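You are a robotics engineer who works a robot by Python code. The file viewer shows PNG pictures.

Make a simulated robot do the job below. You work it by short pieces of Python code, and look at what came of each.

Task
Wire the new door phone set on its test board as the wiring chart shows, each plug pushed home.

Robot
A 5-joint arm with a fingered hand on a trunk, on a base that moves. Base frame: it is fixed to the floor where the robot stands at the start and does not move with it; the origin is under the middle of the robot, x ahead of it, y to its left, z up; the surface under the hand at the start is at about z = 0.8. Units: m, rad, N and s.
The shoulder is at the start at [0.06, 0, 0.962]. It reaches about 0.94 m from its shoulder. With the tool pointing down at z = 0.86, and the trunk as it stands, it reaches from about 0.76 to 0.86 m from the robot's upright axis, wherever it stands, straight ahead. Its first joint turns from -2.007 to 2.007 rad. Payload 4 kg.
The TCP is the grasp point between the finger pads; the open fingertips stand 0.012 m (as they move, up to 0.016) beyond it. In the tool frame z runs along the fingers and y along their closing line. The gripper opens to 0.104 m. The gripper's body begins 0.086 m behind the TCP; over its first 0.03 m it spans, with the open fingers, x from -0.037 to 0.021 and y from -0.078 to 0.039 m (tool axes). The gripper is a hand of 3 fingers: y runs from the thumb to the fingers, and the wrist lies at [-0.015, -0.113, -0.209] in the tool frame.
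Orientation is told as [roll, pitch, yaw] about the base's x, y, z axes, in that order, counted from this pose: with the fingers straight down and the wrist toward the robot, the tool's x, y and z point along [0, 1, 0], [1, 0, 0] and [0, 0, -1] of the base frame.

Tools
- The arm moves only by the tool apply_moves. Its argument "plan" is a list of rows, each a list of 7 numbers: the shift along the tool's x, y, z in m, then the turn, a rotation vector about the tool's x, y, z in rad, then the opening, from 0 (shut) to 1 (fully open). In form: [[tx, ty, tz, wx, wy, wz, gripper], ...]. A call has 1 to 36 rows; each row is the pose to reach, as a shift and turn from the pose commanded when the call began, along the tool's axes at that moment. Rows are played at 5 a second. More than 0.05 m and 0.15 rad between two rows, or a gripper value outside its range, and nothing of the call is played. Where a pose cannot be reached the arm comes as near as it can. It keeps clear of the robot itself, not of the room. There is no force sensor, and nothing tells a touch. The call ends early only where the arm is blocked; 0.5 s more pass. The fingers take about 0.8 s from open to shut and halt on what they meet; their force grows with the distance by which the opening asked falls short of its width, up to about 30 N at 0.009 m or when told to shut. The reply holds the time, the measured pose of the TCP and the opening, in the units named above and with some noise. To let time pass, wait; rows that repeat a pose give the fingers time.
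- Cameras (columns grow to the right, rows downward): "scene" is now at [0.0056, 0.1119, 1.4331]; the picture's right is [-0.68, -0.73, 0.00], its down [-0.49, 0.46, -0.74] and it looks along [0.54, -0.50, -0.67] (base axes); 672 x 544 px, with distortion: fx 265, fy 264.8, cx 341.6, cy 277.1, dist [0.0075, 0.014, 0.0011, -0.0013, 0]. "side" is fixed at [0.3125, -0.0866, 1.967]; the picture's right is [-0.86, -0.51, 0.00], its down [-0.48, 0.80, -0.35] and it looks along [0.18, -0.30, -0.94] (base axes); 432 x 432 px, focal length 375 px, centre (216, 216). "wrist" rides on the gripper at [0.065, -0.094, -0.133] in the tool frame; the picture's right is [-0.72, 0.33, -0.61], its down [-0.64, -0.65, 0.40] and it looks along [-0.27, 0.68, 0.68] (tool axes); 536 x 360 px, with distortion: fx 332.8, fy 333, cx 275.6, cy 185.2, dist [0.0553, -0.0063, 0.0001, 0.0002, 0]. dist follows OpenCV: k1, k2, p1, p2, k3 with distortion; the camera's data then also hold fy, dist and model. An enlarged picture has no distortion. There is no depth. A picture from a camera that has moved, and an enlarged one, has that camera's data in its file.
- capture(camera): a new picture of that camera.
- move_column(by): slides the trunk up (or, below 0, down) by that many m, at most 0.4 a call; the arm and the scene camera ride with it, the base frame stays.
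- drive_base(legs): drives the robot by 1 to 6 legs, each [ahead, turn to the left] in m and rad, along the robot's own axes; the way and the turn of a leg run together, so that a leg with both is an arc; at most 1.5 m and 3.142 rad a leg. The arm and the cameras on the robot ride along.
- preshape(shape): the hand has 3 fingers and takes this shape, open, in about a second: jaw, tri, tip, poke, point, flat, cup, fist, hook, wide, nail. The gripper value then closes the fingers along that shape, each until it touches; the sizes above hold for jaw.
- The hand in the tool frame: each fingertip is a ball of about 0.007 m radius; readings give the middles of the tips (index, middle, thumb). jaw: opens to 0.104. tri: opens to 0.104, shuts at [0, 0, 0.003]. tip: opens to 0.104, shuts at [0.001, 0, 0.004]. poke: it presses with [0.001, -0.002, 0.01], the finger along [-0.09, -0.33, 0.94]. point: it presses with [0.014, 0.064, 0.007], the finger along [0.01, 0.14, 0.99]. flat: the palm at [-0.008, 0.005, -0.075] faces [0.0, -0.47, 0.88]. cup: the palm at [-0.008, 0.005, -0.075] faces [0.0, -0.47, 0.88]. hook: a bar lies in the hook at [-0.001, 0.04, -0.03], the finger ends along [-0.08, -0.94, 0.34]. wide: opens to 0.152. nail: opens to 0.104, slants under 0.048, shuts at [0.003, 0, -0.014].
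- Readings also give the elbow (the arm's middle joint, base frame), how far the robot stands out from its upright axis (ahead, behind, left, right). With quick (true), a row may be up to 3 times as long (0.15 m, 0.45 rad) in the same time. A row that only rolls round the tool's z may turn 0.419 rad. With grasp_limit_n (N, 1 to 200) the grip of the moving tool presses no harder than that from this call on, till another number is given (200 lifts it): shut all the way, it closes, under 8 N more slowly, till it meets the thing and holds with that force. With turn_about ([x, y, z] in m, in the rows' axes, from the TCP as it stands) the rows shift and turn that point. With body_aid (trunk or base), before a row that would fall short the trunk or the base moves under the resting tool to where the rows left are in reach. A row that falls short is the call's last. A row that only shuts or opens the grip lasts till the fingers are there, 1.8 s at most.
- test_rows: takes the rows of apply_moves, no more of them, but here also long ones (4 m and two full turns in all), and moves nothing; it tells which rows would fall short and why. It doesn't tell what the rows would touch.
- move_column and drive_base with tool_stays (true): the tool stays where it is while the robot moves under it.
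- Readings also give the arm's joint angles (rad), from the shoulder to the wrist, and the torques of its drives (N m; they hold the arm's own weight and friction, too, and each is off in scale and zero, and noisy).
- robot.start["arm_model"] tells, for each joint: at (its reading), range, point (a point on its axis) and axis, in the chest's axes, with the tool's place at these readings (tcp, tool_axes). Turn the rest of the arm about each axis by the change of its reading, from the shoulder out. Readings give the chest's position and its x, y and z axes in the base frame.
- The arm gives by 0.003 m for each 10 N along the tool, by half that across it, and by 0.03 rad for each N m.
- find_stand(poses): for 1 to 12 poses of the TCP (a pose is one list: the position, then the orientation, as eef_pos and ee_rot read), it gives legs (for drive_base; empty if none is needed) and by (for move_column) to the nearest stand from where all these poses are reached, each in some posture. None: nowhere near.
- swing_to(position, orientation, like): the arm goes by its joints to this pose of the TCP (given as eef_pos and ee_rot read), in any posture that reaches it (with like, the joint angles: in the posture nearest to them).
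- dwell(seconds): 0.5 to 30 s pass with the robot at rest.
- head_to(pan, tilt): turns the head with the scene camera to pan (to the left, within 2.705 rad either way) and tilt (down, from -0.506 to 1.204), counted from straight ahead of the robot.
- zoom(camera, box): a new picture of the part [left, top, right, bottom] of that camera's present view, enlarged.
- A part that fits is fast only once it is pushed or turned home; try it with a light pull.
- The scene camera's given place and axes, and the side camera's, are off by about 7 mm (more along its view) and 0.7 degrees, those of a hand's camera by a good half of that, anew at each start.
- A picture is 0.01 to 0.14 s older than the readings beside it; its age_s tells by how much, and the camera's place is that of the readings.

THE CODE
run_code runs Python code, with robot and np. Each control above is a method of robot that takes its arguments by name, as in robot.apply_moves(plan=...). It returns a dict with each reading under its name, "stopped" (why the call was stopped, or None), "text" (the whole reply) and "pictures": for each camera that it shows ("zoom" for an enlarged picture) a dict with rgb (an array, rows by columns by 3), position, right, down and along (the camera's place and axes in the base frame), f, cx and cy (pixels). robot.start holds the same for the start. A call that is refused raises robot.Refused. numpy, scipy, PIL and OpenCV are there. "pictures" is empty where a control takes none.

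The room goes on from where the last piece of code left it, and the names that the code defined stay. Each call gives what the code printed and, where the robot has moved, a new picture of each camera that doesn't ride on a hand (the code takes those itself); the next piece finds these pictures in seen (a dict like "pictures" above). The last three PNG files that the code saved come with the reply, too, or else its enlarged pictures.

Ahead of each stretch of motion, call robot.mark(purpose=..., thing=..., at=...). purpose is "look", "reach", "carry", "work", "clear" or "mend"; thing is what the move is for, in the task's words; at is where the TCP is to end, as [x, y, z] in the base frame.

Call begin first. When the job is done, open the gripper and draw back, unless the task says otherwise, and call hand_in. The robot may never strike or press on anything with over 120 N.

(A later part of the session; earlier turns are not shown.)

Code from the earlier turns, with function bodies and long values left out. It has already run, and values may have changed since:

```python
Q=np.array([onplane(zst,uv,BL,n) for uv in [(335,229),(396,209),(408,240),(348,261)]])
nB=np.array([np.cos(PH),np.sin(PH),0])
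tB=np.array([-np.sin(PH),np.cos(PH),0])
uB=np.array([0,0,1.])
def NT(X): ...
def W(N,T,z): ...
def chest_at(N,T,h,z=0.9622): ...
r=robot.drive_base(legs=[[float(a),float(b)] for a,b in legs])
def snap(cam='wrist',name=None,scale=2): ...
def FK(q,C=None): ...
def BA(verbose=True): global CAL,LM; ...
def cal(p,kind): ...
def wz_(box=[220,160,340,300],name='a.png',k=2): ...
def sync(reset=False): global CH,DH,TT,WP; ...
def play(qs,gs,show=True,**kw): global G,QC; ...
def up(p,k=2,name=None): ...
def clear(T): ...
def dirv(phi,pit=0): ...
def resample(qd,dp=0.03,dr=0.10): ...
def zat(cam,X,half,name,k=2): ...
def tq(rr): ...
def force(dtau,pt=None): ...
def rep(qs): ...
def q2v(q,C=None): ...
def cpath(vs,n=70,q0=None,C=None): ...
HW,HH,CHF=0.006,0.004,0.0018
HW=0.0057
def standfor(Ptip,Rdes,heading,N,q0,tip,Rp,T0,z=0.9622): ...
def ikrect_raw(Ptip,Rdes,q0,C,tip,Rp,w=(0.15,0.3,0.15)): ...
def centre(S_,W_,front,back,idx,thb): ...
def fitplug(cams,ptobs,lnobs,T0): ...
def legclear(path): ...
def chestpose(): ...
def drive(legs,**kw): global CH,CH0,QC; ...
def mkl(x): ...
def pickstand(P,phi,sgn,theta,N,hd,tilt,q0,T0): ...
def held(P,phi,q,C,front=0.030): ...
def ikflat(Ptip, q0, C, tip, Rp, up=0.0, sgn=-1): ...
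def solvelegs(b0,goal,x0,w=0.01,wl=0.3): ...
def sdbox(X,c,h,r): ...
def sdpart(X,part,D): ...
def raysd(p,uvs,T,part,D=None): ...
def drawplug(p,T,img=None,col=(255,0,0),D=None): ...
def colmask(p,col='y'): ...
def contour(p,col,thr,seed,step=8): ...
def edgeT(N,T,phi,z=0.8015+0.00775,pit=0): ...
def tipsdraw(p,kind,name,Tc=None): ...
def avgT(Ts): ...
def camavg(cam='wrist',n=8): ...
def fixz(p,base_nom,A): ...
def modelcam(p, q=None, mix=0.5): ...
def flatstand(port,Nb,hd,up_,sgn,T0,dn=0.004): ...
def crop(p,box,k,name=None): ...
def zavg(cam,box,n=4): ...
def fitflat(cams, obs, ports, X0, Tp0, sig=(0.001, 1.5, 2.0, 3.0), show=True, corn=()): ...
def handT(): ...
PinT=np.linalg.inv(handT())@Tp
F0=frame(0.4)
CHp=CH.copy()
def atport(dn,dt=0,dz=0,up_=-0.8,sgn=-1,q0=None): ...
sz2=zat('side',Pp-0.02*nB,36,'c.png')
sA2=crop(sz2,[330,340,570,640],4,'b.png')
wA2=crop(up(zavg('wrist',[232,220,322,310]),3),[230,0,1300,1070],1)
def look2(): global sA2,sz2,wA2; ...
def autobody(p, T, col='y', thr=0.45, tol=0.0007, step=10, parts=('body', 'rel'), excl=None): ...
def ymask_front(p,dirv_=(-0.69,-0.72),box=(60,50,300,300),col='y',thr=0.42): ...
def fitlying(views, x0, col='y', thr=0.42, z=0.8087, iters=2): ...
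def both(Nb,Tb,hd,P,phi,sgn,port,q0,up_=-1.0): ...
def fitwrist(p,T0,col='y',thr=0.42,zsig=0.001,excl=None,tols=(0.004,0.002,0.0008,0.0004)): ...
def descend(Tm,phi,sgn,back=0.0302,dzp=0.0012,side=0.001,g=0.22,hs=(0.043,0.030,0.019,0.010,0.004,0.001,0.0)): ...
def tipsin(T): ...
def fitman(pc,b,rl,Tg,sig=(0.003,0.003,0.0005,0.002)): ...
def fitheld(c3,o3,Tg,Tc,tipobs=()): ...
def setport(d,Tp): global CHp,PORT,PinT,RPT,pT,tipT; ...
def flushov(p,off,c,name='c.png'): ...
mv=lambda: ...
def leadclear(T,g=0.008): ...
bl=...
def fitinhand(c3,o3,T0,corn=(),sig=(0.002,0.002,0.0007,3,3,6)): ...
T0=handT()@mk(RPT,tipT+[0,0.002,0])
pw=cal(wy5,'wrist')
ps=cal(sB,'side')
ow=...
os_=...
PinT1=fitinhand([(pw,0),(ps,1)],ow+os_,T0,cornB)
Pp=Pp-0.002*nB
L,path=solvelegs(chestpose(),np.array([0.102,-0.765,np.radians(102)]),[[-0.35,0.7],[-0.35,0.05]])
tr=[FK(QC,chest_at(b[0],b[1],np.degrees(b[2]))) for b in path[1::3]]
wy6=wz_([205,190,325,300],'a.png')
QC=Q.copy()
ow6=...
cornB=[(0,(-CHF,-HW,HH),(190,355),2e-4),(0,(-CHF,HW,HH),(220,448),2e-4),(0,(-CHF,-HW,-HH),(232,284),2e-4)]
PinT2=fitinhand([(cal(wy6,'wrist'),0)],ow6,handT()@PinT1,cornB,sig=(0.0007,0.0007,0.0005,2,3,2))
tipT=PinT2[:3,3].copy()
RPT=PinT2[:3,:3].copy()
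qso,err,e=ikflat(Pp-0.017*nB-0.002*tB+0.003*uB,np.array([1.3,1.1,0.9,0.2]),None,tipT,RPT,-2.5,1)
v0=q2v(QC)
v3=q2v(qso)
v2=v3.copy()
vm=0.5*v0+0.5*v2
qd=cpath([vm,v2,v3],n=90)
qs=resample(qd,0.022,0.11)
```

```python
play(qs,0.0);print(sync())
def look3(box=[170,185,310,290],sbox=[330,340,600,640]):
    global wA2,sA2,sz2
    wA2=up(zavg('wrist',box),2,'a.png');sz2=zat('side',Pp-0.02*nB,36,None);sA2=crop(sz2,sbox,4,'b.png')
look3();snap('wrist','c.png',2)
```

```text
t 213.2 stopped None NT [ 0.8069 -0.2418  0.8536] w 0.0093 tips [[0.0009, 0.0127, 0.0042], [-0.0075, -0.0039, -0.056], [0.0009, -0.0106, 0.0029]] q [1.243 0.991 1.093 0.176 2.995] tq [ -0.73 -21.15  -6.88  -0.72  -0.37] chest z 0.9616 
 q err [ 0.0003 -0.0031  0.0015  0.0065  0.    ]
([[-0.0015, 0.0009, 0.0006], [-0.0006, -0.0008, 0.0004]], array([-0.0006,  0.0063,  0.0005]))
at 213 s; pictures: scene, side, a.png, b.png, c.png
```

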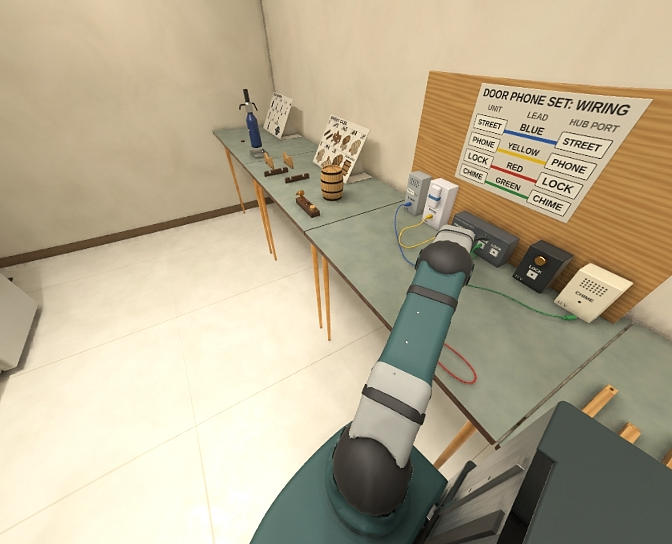

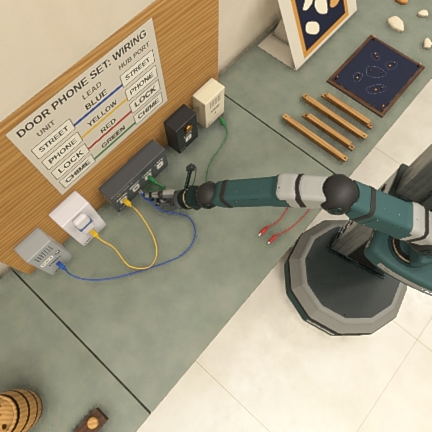

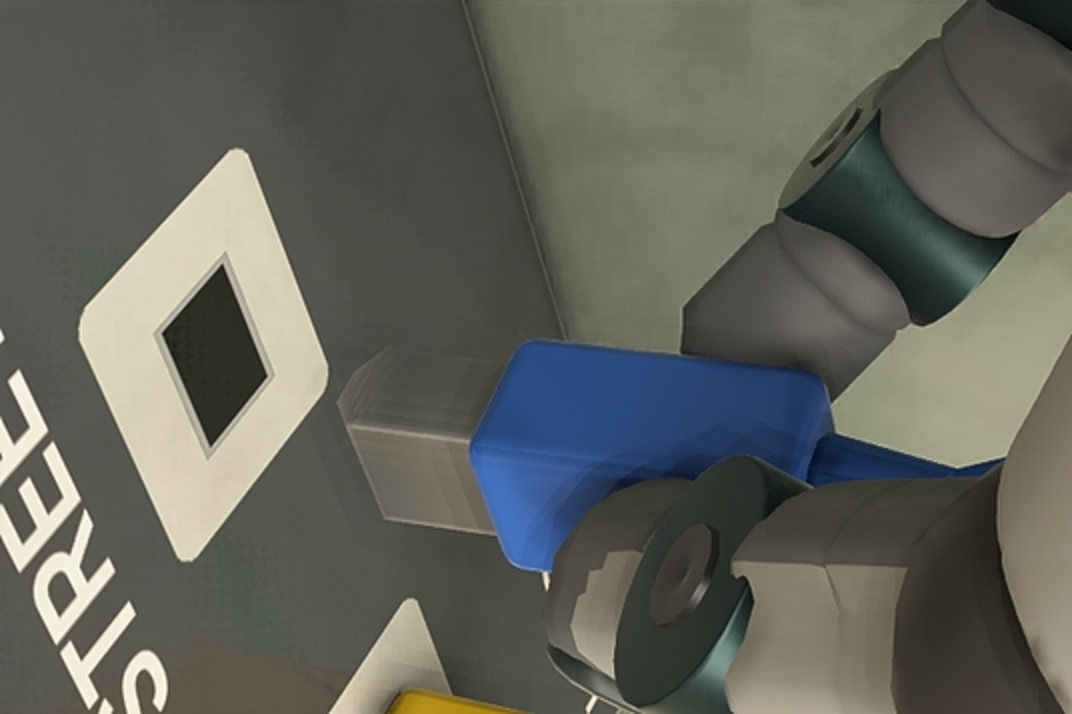

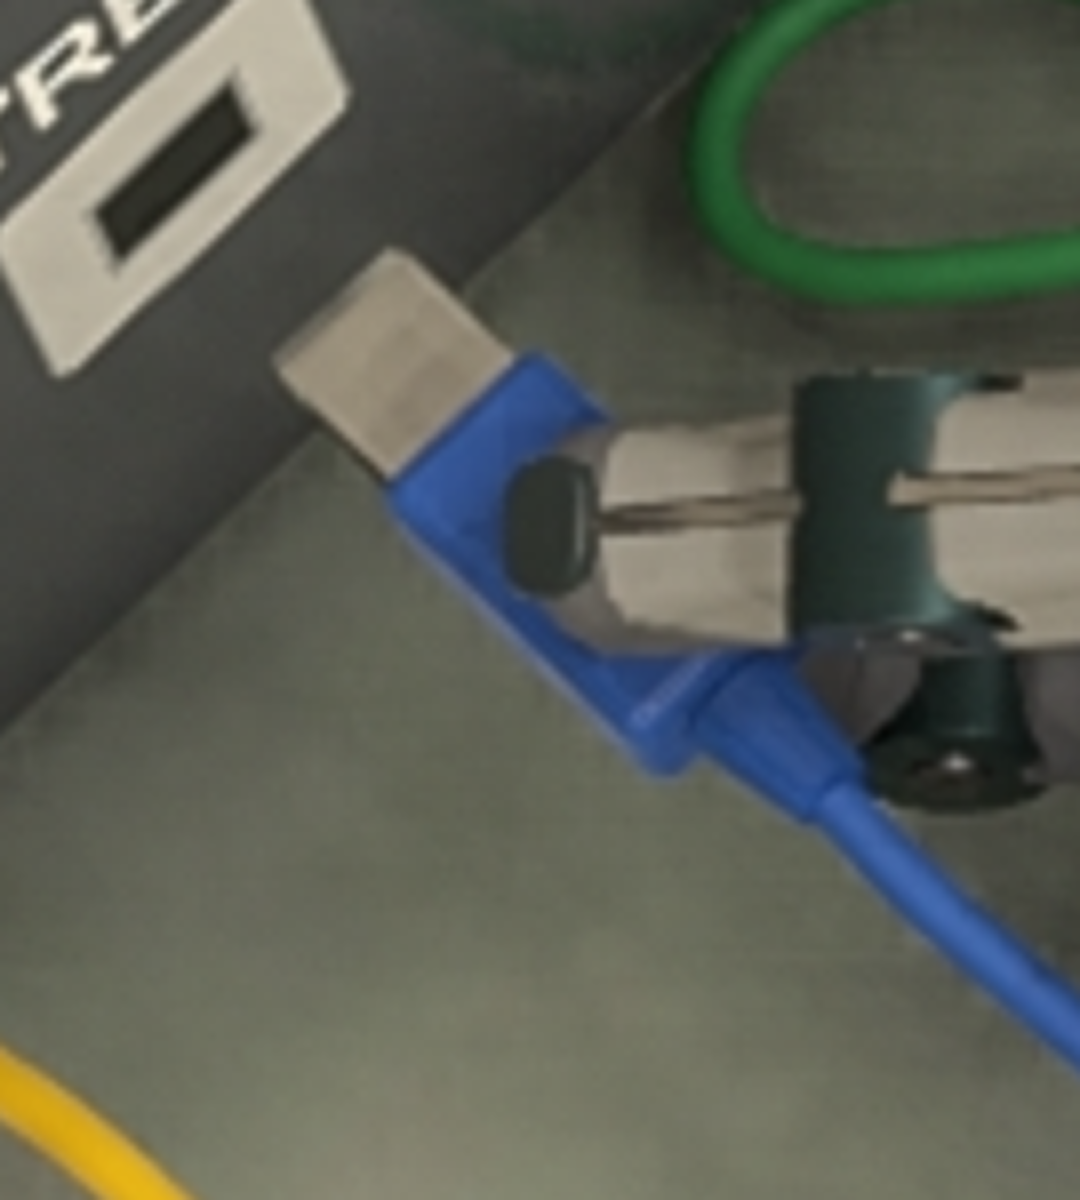

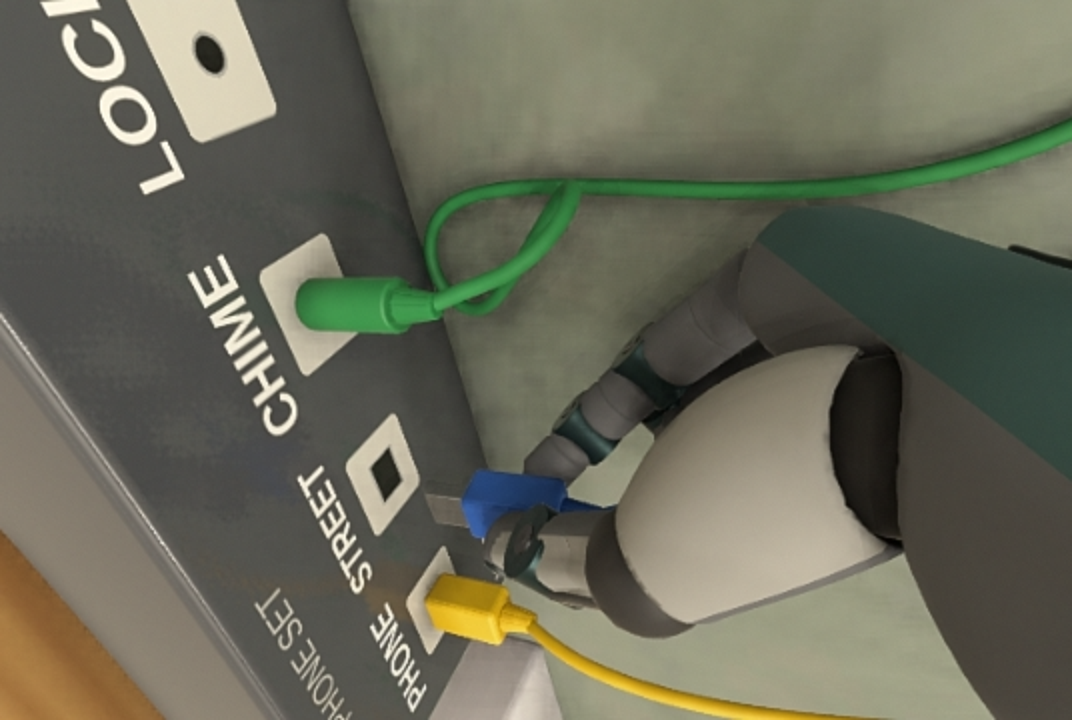

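```python
cams=[(cal(wA2,'wrist'),0),(cal(sA2,'side'),1)]
obsW=[(0,'body',[(535,339),(570,342),(650,351),(730,361),(805,371),(823,381),(831,408),(515,352),(494,400),(471,445),(474,470),(490,515),(505,553),(520,567),(545,571)],1.2e-4),(0,'rel',[(850,438),(900,454),(950,467)],2e-4),(0,'metal',[(420,353),(495,361),(410,523),(480,532)],1.5e-4)]
cornW=[(0,(-CHF,-HW,HH),(347,423),2e-4),(0,(-CHF,HW,HH),(383,519),2e-4),(0,(-CHF,-HW,-HH),(389,348),2e-4)]
obs=obsW+[(1,'metal',[(440,287),(500,343),(310,412),(370,470)],3e-4),
(1,'body',[(410,460),(460,410),(510,365),(530,352),(550,358),(580,387),(605,411),(388,495),(405,527),(470,592),(550,672),(620,745),(655,773),(680,772)],2.5e-4)]
corn=cornW+[(1,(-CHF,-HW,HH),(402,251),3e-4),(1,(-CHF,HW,HH),(276,366),3e-4)]
PORTS=[(230,85),(254,130),(121,260),(96,214)]
ports=[(0,[(162,333),(223,262),(267,376),(210,446)]),(1,PORTS)]
d,Tp,cport=fitflat(cams,obs,ports,Pp,handT()@PinT2,sig=(0.0007,2,2,3.0),corn=corn)
```

```text
port [ 0.8571 -0.2391  0.8508] rms 0.76 max 2.7 9 shift in hand mm/deg [-0.1  0.1 -0.1] [-0.7 -0.5  3.1] cam off [1.6 0.7]
port-tip mm [17.72 -1.05 -4.78] +- [0.11 0.12 0.14] roll,pitch(down+),yaw [-4.  -3.7 -2.2] +- [0.6 0.3 0.3]
at 213 s; pictures: a.png, b.png
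```

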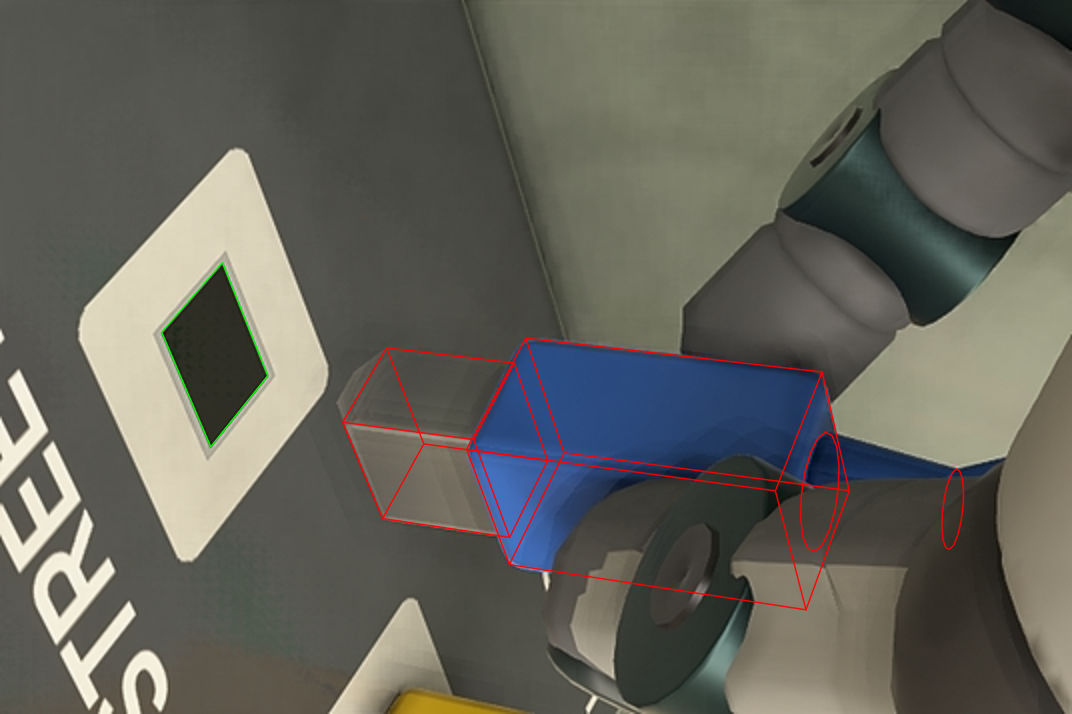

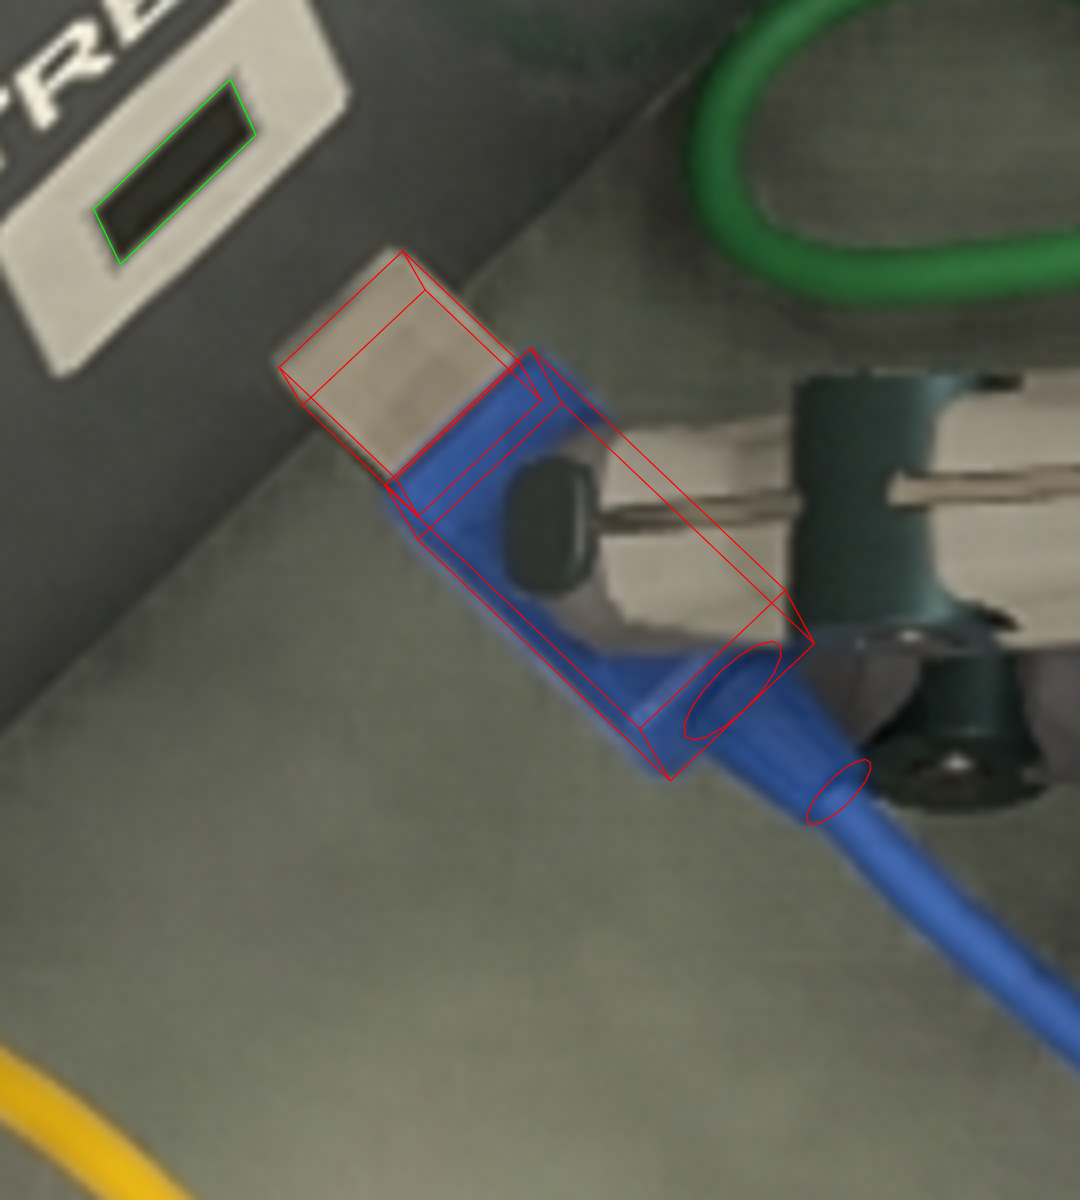

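```python
setport(d,Tp);UP=-0.8
ap=lambda dn,dt=0,dz=0,u=None:atport(dn,dt,dz,UP if u is None else u,1)[0]
qs=[ap(-0.0135,0.0006,0.003,-1.9),ap(-0.009,0.0002,0.001,-1.2),ap(-0.005,0,0.0002),ap(-0.0025)]
print(atport(-0.0025,0,0,UP,1),clear(FK(qs[-1])))
t0=tq(r);play(qs,0.0);print(sync(),NT(force(tq(r)-t0)));look3()
```

```text
(array([1.2524, 1.0466, 1.0258, 0.1529, 2.995 ]), array([-3.0565, -5.1797, -2.8665])) (np.float64(0.0051), 5, np.float64(0.0249), 0)
t 214.4 stopped None NT [ 0.822  -0.2425  0.8472] w 0.0093 tips [[0.0009, 0.0127, 0.0042], [-0.0075, -0.0039, -0.056], [0.0009, -0.0106, 0.0029]] q [1.253 1.045 1.028 0.154 2.997] tq [ -0.19 -20.37  -6.3   -0.74  -0.29] chest z 0.9616 
 q err [ 0.0006 -0.0016  0.0022  0.0011  0.002 ]
([[0.0009, 0.0001, 0.0014], [-0.0008, -0.0009, -0.0003]], array([ 0.0033,  0.001 , -0.0007])) [-1.3158 -0.2688  1.1553]
at 214 s; pictures: scene, side, a.png, b.png
```

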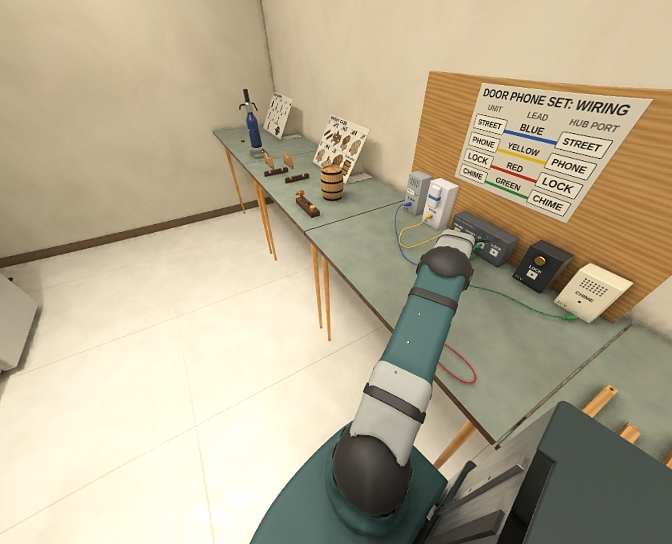

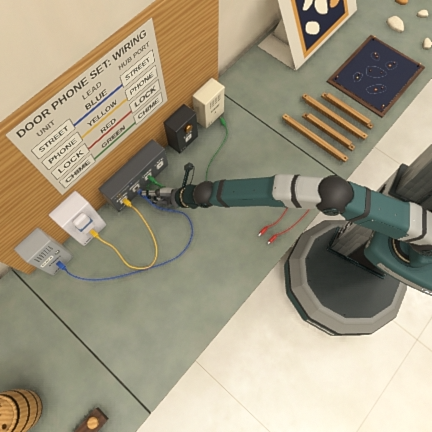

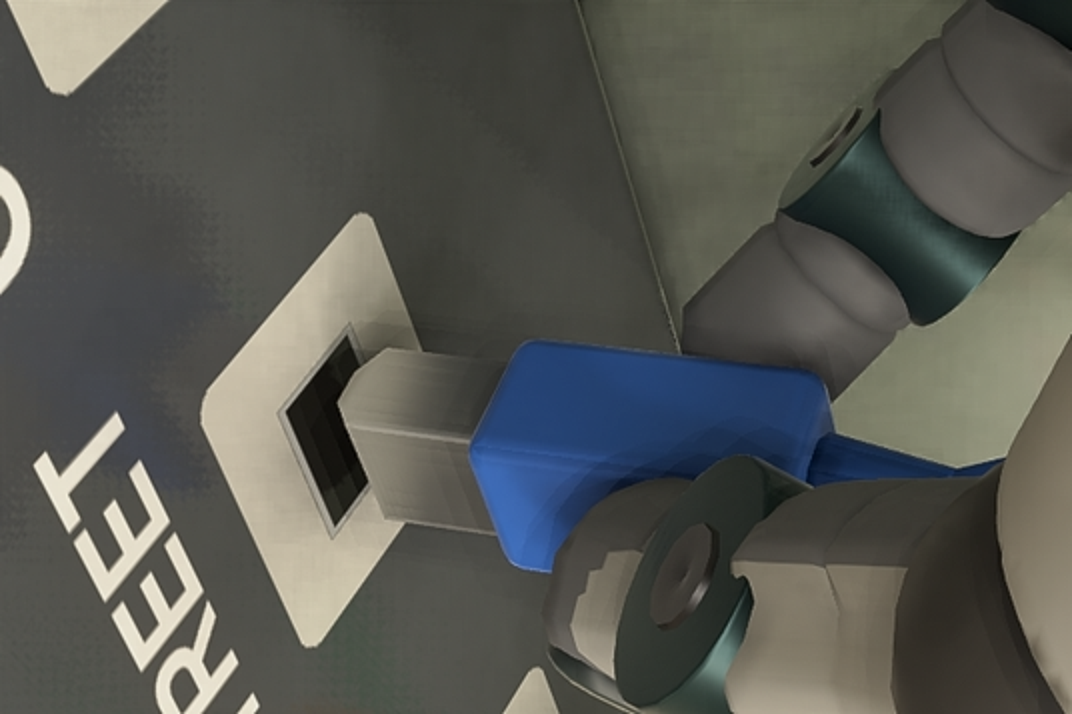

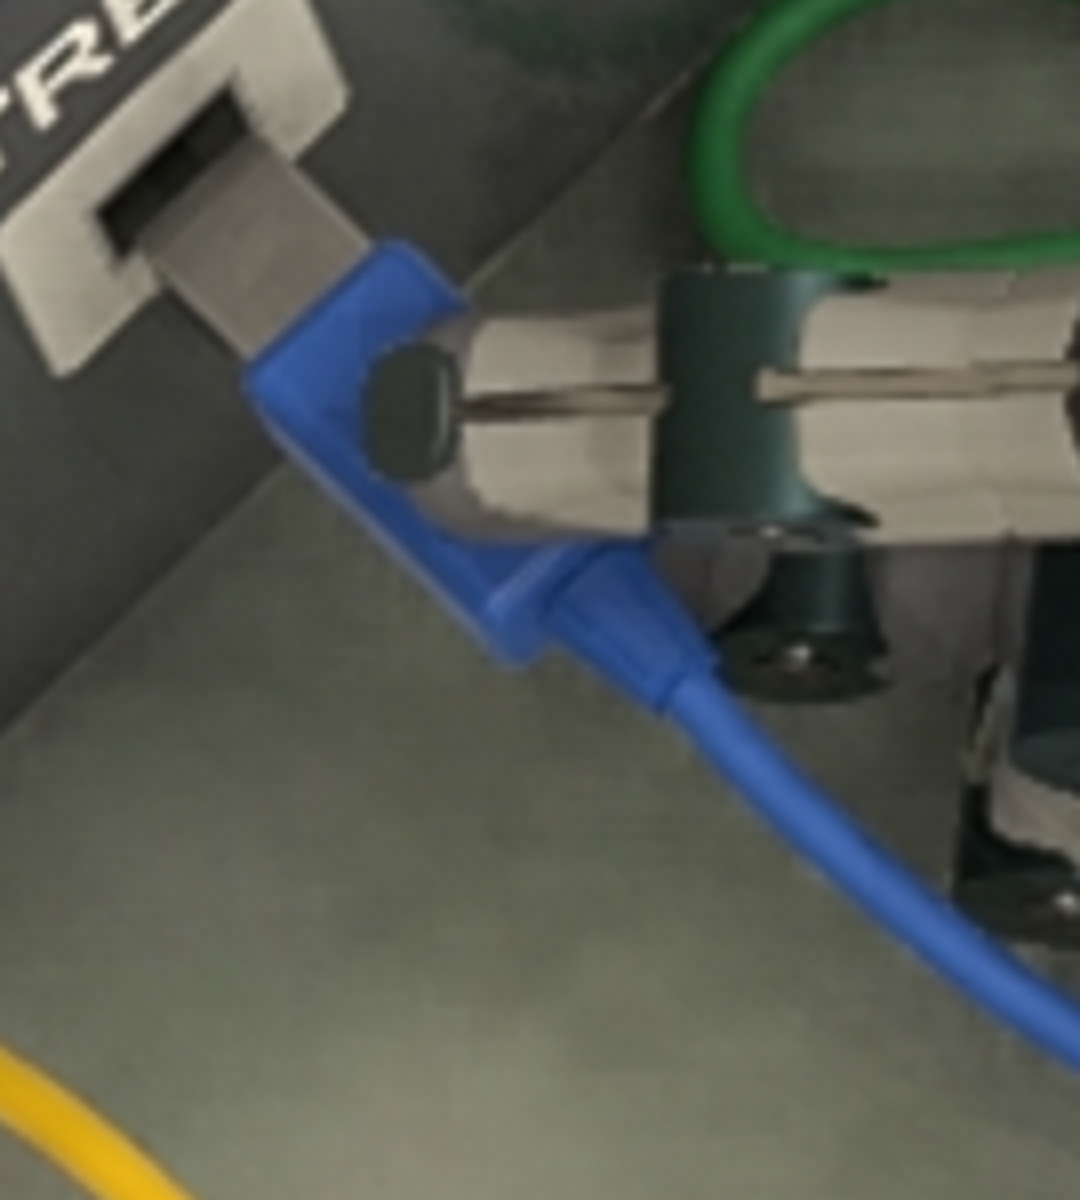

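```python
cams2=[(cal(wA2,'wrist'),0),(cal(sA2,'side'),1)]
obs2=obsW+[(1,'metal',[(300,175),(360,232),(170,297),(230,355)],3e-4),
(1,'body',[(268,349),(318,299),(368,254),(388,239),(408,246),(438,275),(463,299),(245,385),(262,416),(327,481),(407,561),(477,633),(511,663),(535,661)],2.5e-4)]
corn2=cornW+[(1,(-CHF,-HW,HH),(262,138),3e-4),(1,(-CHF,HW,HH),(136,252),3e-4)]
ports2=[(0,[(286,412),(346,335),None,(333,526)]),(1,PORTS)]
d2,Tp2,cp2=fitflat(cams2,obs2,ports2,cport,handT()@PinT,sig=(0.0003,0.7,1.0,1.0),corn=corn2)
```

```text
port [ 0.859  -0.2397  0.8523] rms 0.81 max 2.8 7 shift in hand mm/deg [ 0. -0. -0.] [-0.2  0.2  0.3] cam off [ 0.4 -1.5]
port-tip mm [ 1.93 -0.31  0.7 ] +- [0.1  0.12 0.13] roll,pitch(down+),yaw [-3.1 -5.2 -2.7] +- [0.5 0.2 0.3]
at 214 s; pictures: a.png, b.png
```

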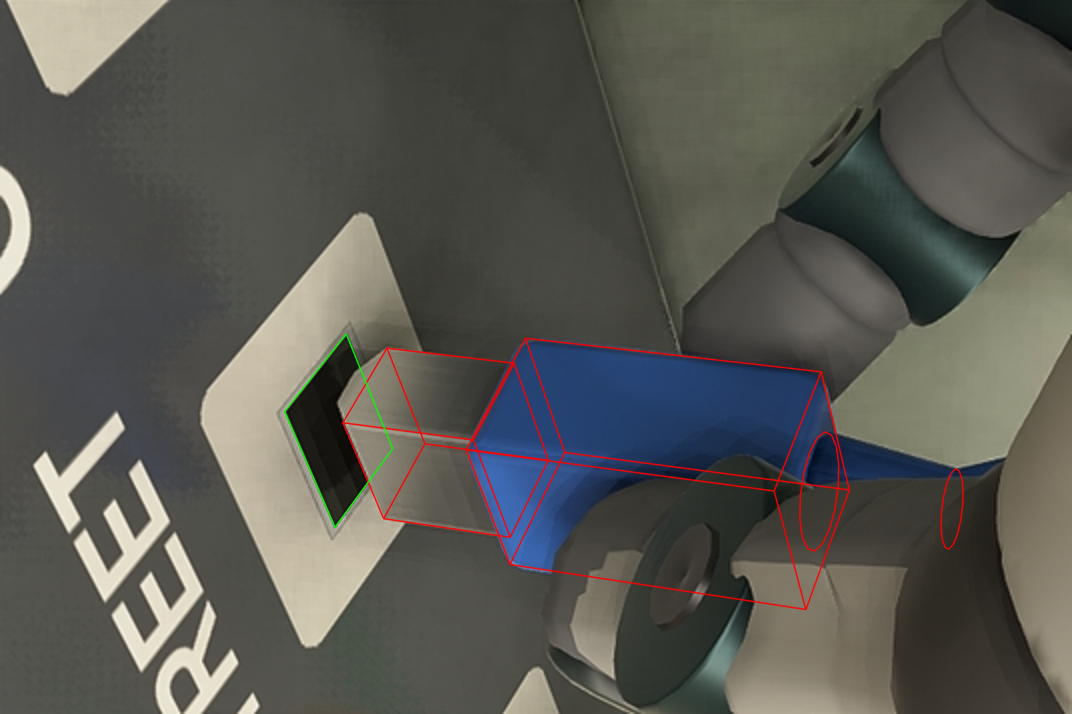

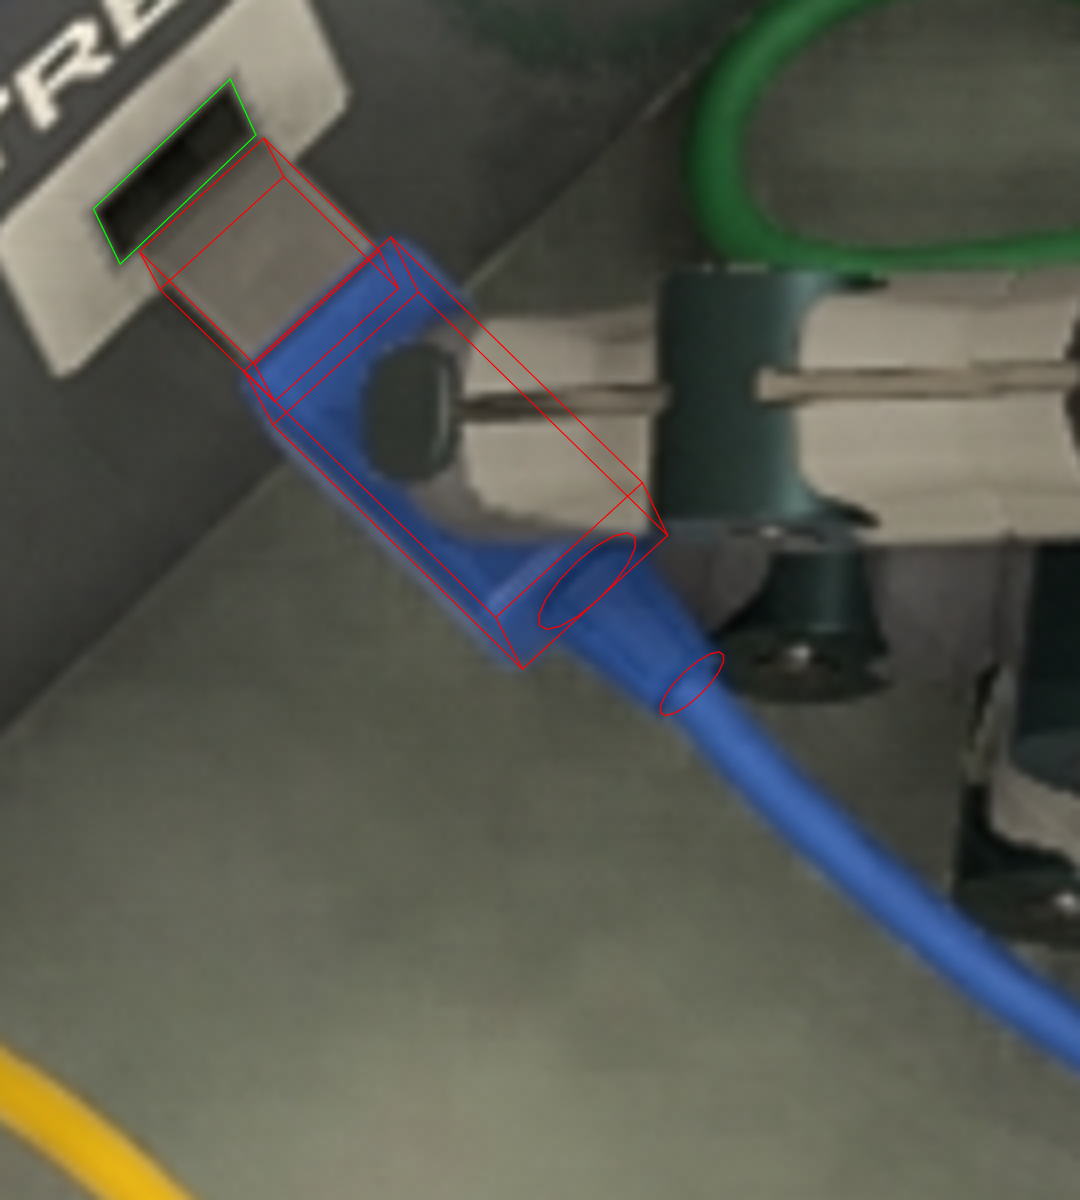

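```python
PORT=(FK(QC,CHp)@np.r_[tipT,1])[:3]+F0@d2
robot.mark(purpose='work',thing='blue plug into hub STREET',at=(cport-0.02*nB).tolist())
qs=[ap(-0.001,0,0.0001),ap(0.0004,0,0.0001),ap(0.0018,-0.0001,0.0002),ap(0.0032,-0.0002,0.0003),ap(0.0045,-0.0003,0.0005),ap(0.0055,-0.0004,0.0007)]
TQ0=tq(r);play(qs,0.0,grasp_limit_n=12);print(sync(),NT(force(tq(r)-TQ0)));look3()
```

```text
t 216.1 stopped None NT [ 0.8279 -0.242   0.8481] w 0.0101 tips [[0.0009, 0.012, 0.0039], [-0.0082, -0.0031, -0.0581], [0.0009, -0.0106, 0.0029]] q [1.257 1.066 0.984 0.176 2.993] tq [  1.62 -21.39  -7.07  -1.17  -0.22] chest z 0.9617 
 q err [-0.0002 -0.0023  0.0048 -0.0018 -0.002 ]
([[-0.0008, -0.0008, -0.0005], [-0.0021, 0.0004, -0.0008]], array([-0.0013, -0.0005,  0.0002])) [-2.5407  0.6171 -0.9345]
at 216 s; pictures: scene, side, a.png, b.png
```

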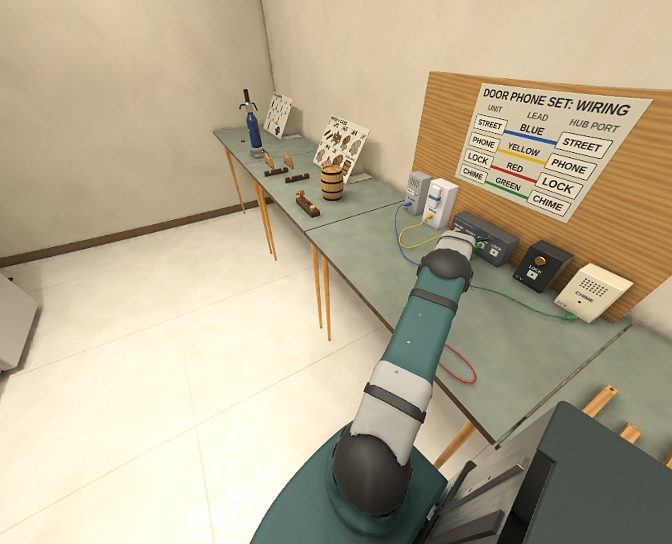

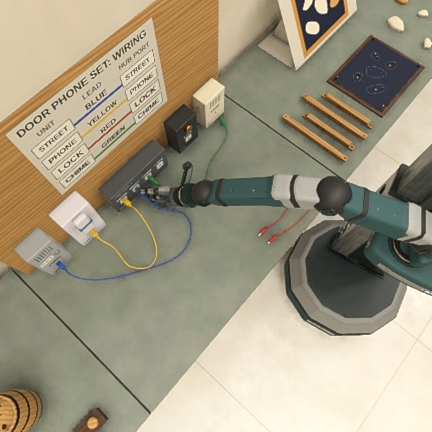

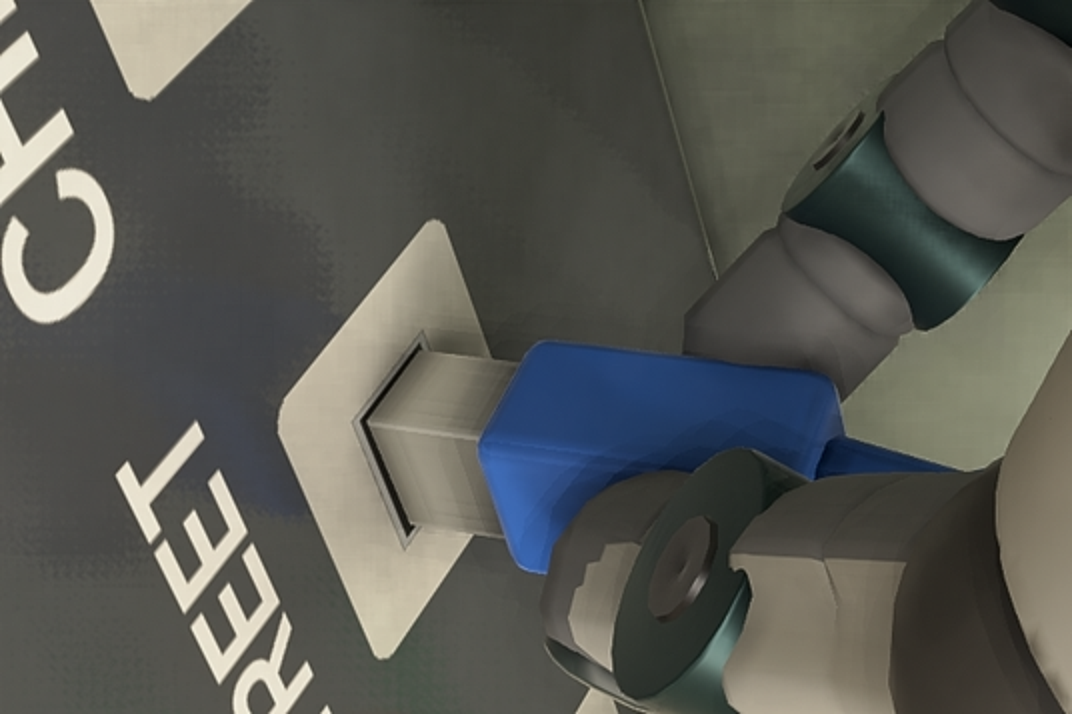

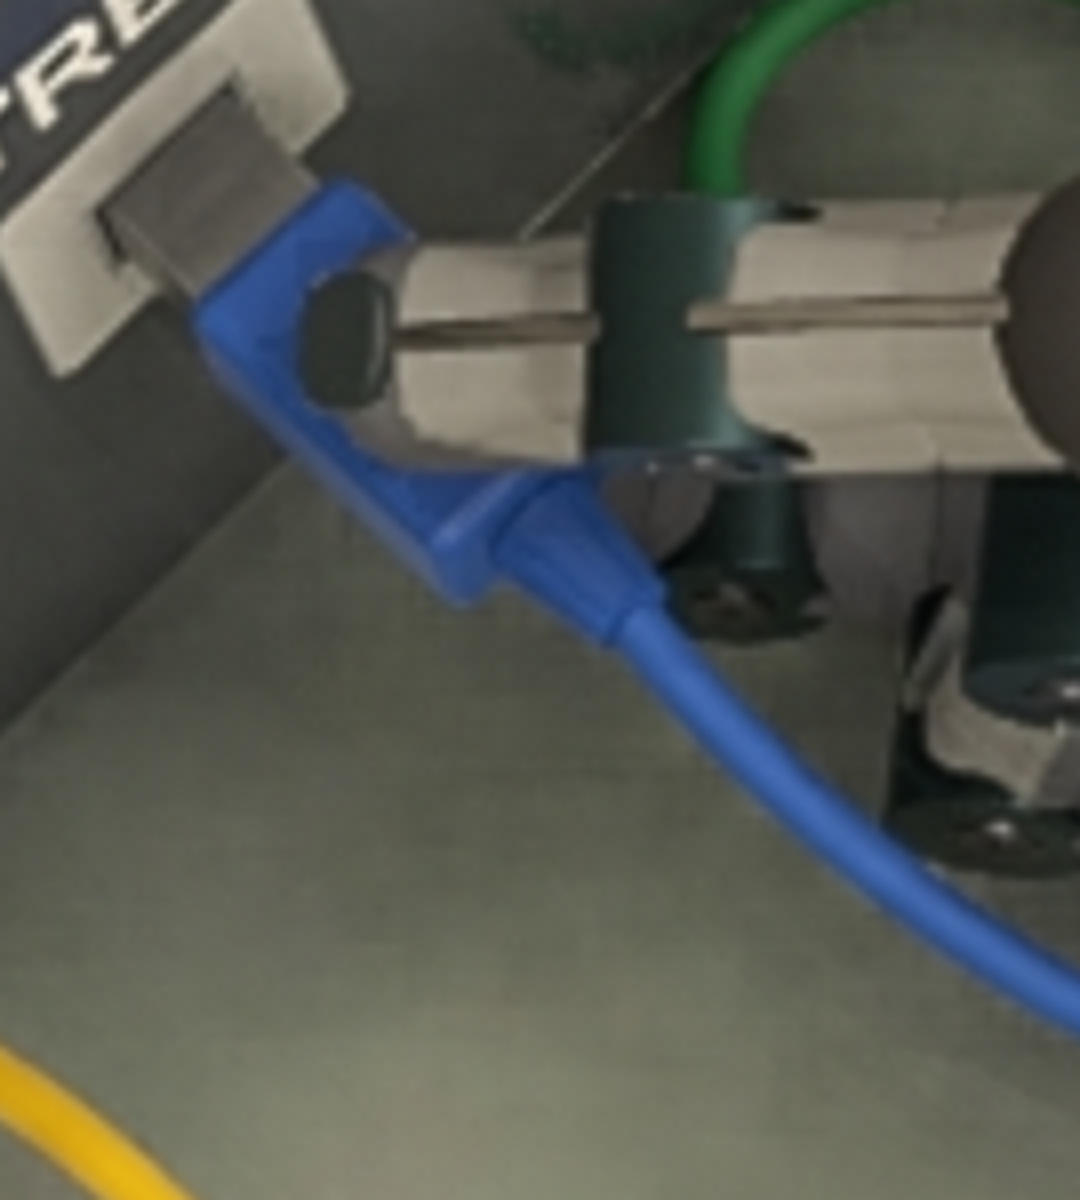

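```python
qs=[ap(0.0063,-0.0007,0.0012),ap(0.0073,-0.001,0.0018),ap(0.0085,-0.0012,0.0023),ap(0.0098,-0.0014,0.0026),ap(0.0112,-0.0014,0.0027),ap(0.0125,-0.0014,0.0027)]
play(qs,0.0,grasp_limit_n=18);print(sync(),NT(force(tq(r)-TQ0)));look3()
```

```text
t 217.8 stopped None NT [ 0.8369 -0.2439  0.8511] w 0.0001 tips [[0.0006, 0.0044, 0.0039], [-0.0088, -0.0042, -0.0503], [-0.0023, -0.0034, 0.002]] q [1.264 1.089 0.932 0.206 2.993] tq [ -0.29 -21.27  -6.35  -0.78  -0.26] chest z 0.9616 
 q err [ 0.0019  0.0005 -0.0018  0.0031 -0.002 ]
([[0.0008, 0.0005, 0.0012], [-0.0004, -0.0011, 0.0002]], array([ 0.0015,  0.0004, -0.0001])) [ 1.9834  1.5    -1.312 ]
at 218 s; pictures: scene, side, a.png, b.png
```

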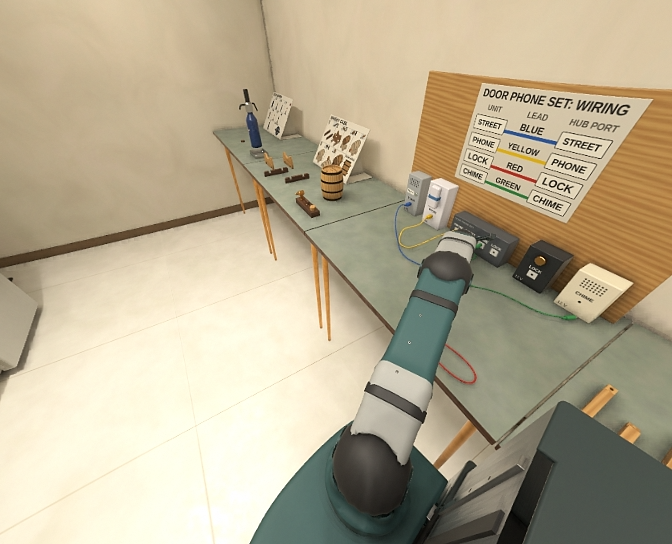

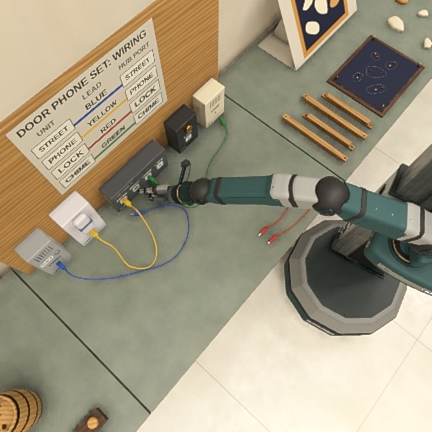

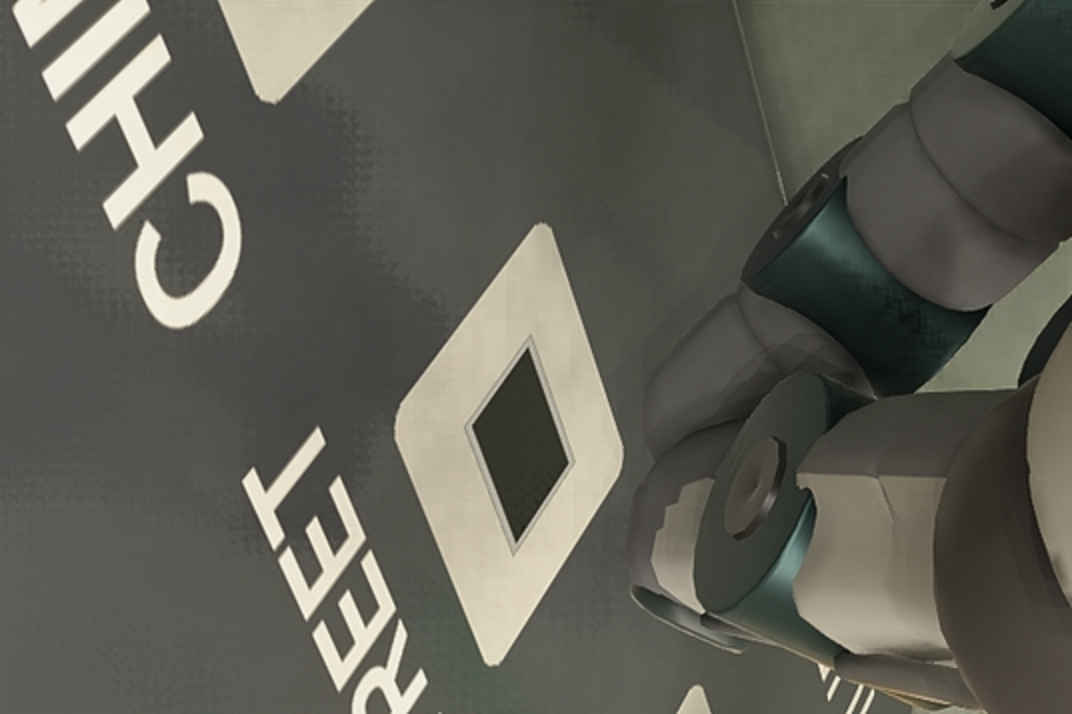

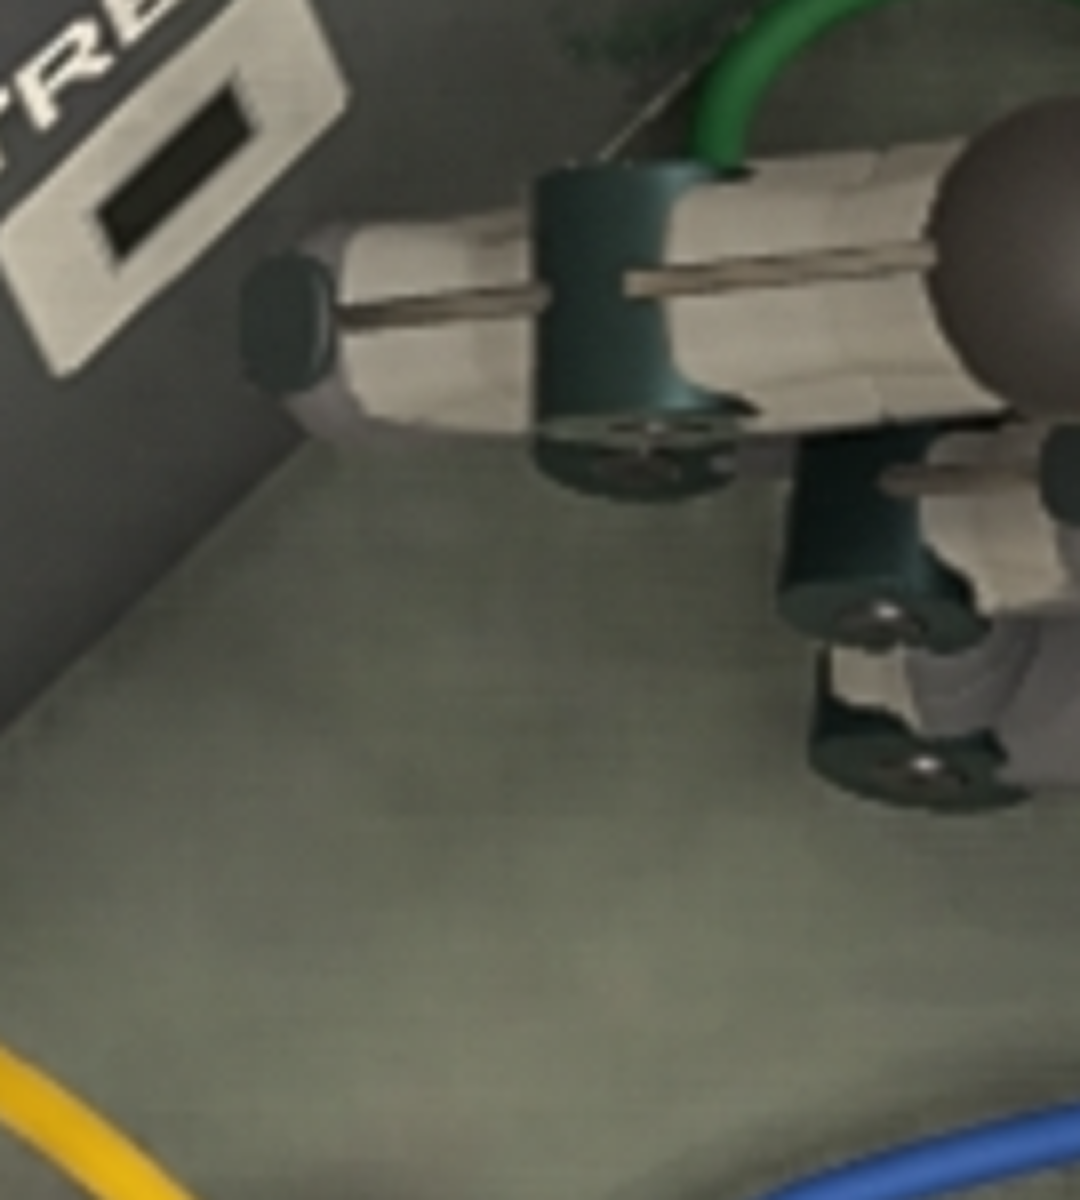

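```python
sb=zat('side',W(0.81,-0.20,0.809),36,'a.png');snap('wrist','b.png',2);snap('side','c.png',2)
```

```text
at 218 s; pictures: a.png, b.png, c.png
```

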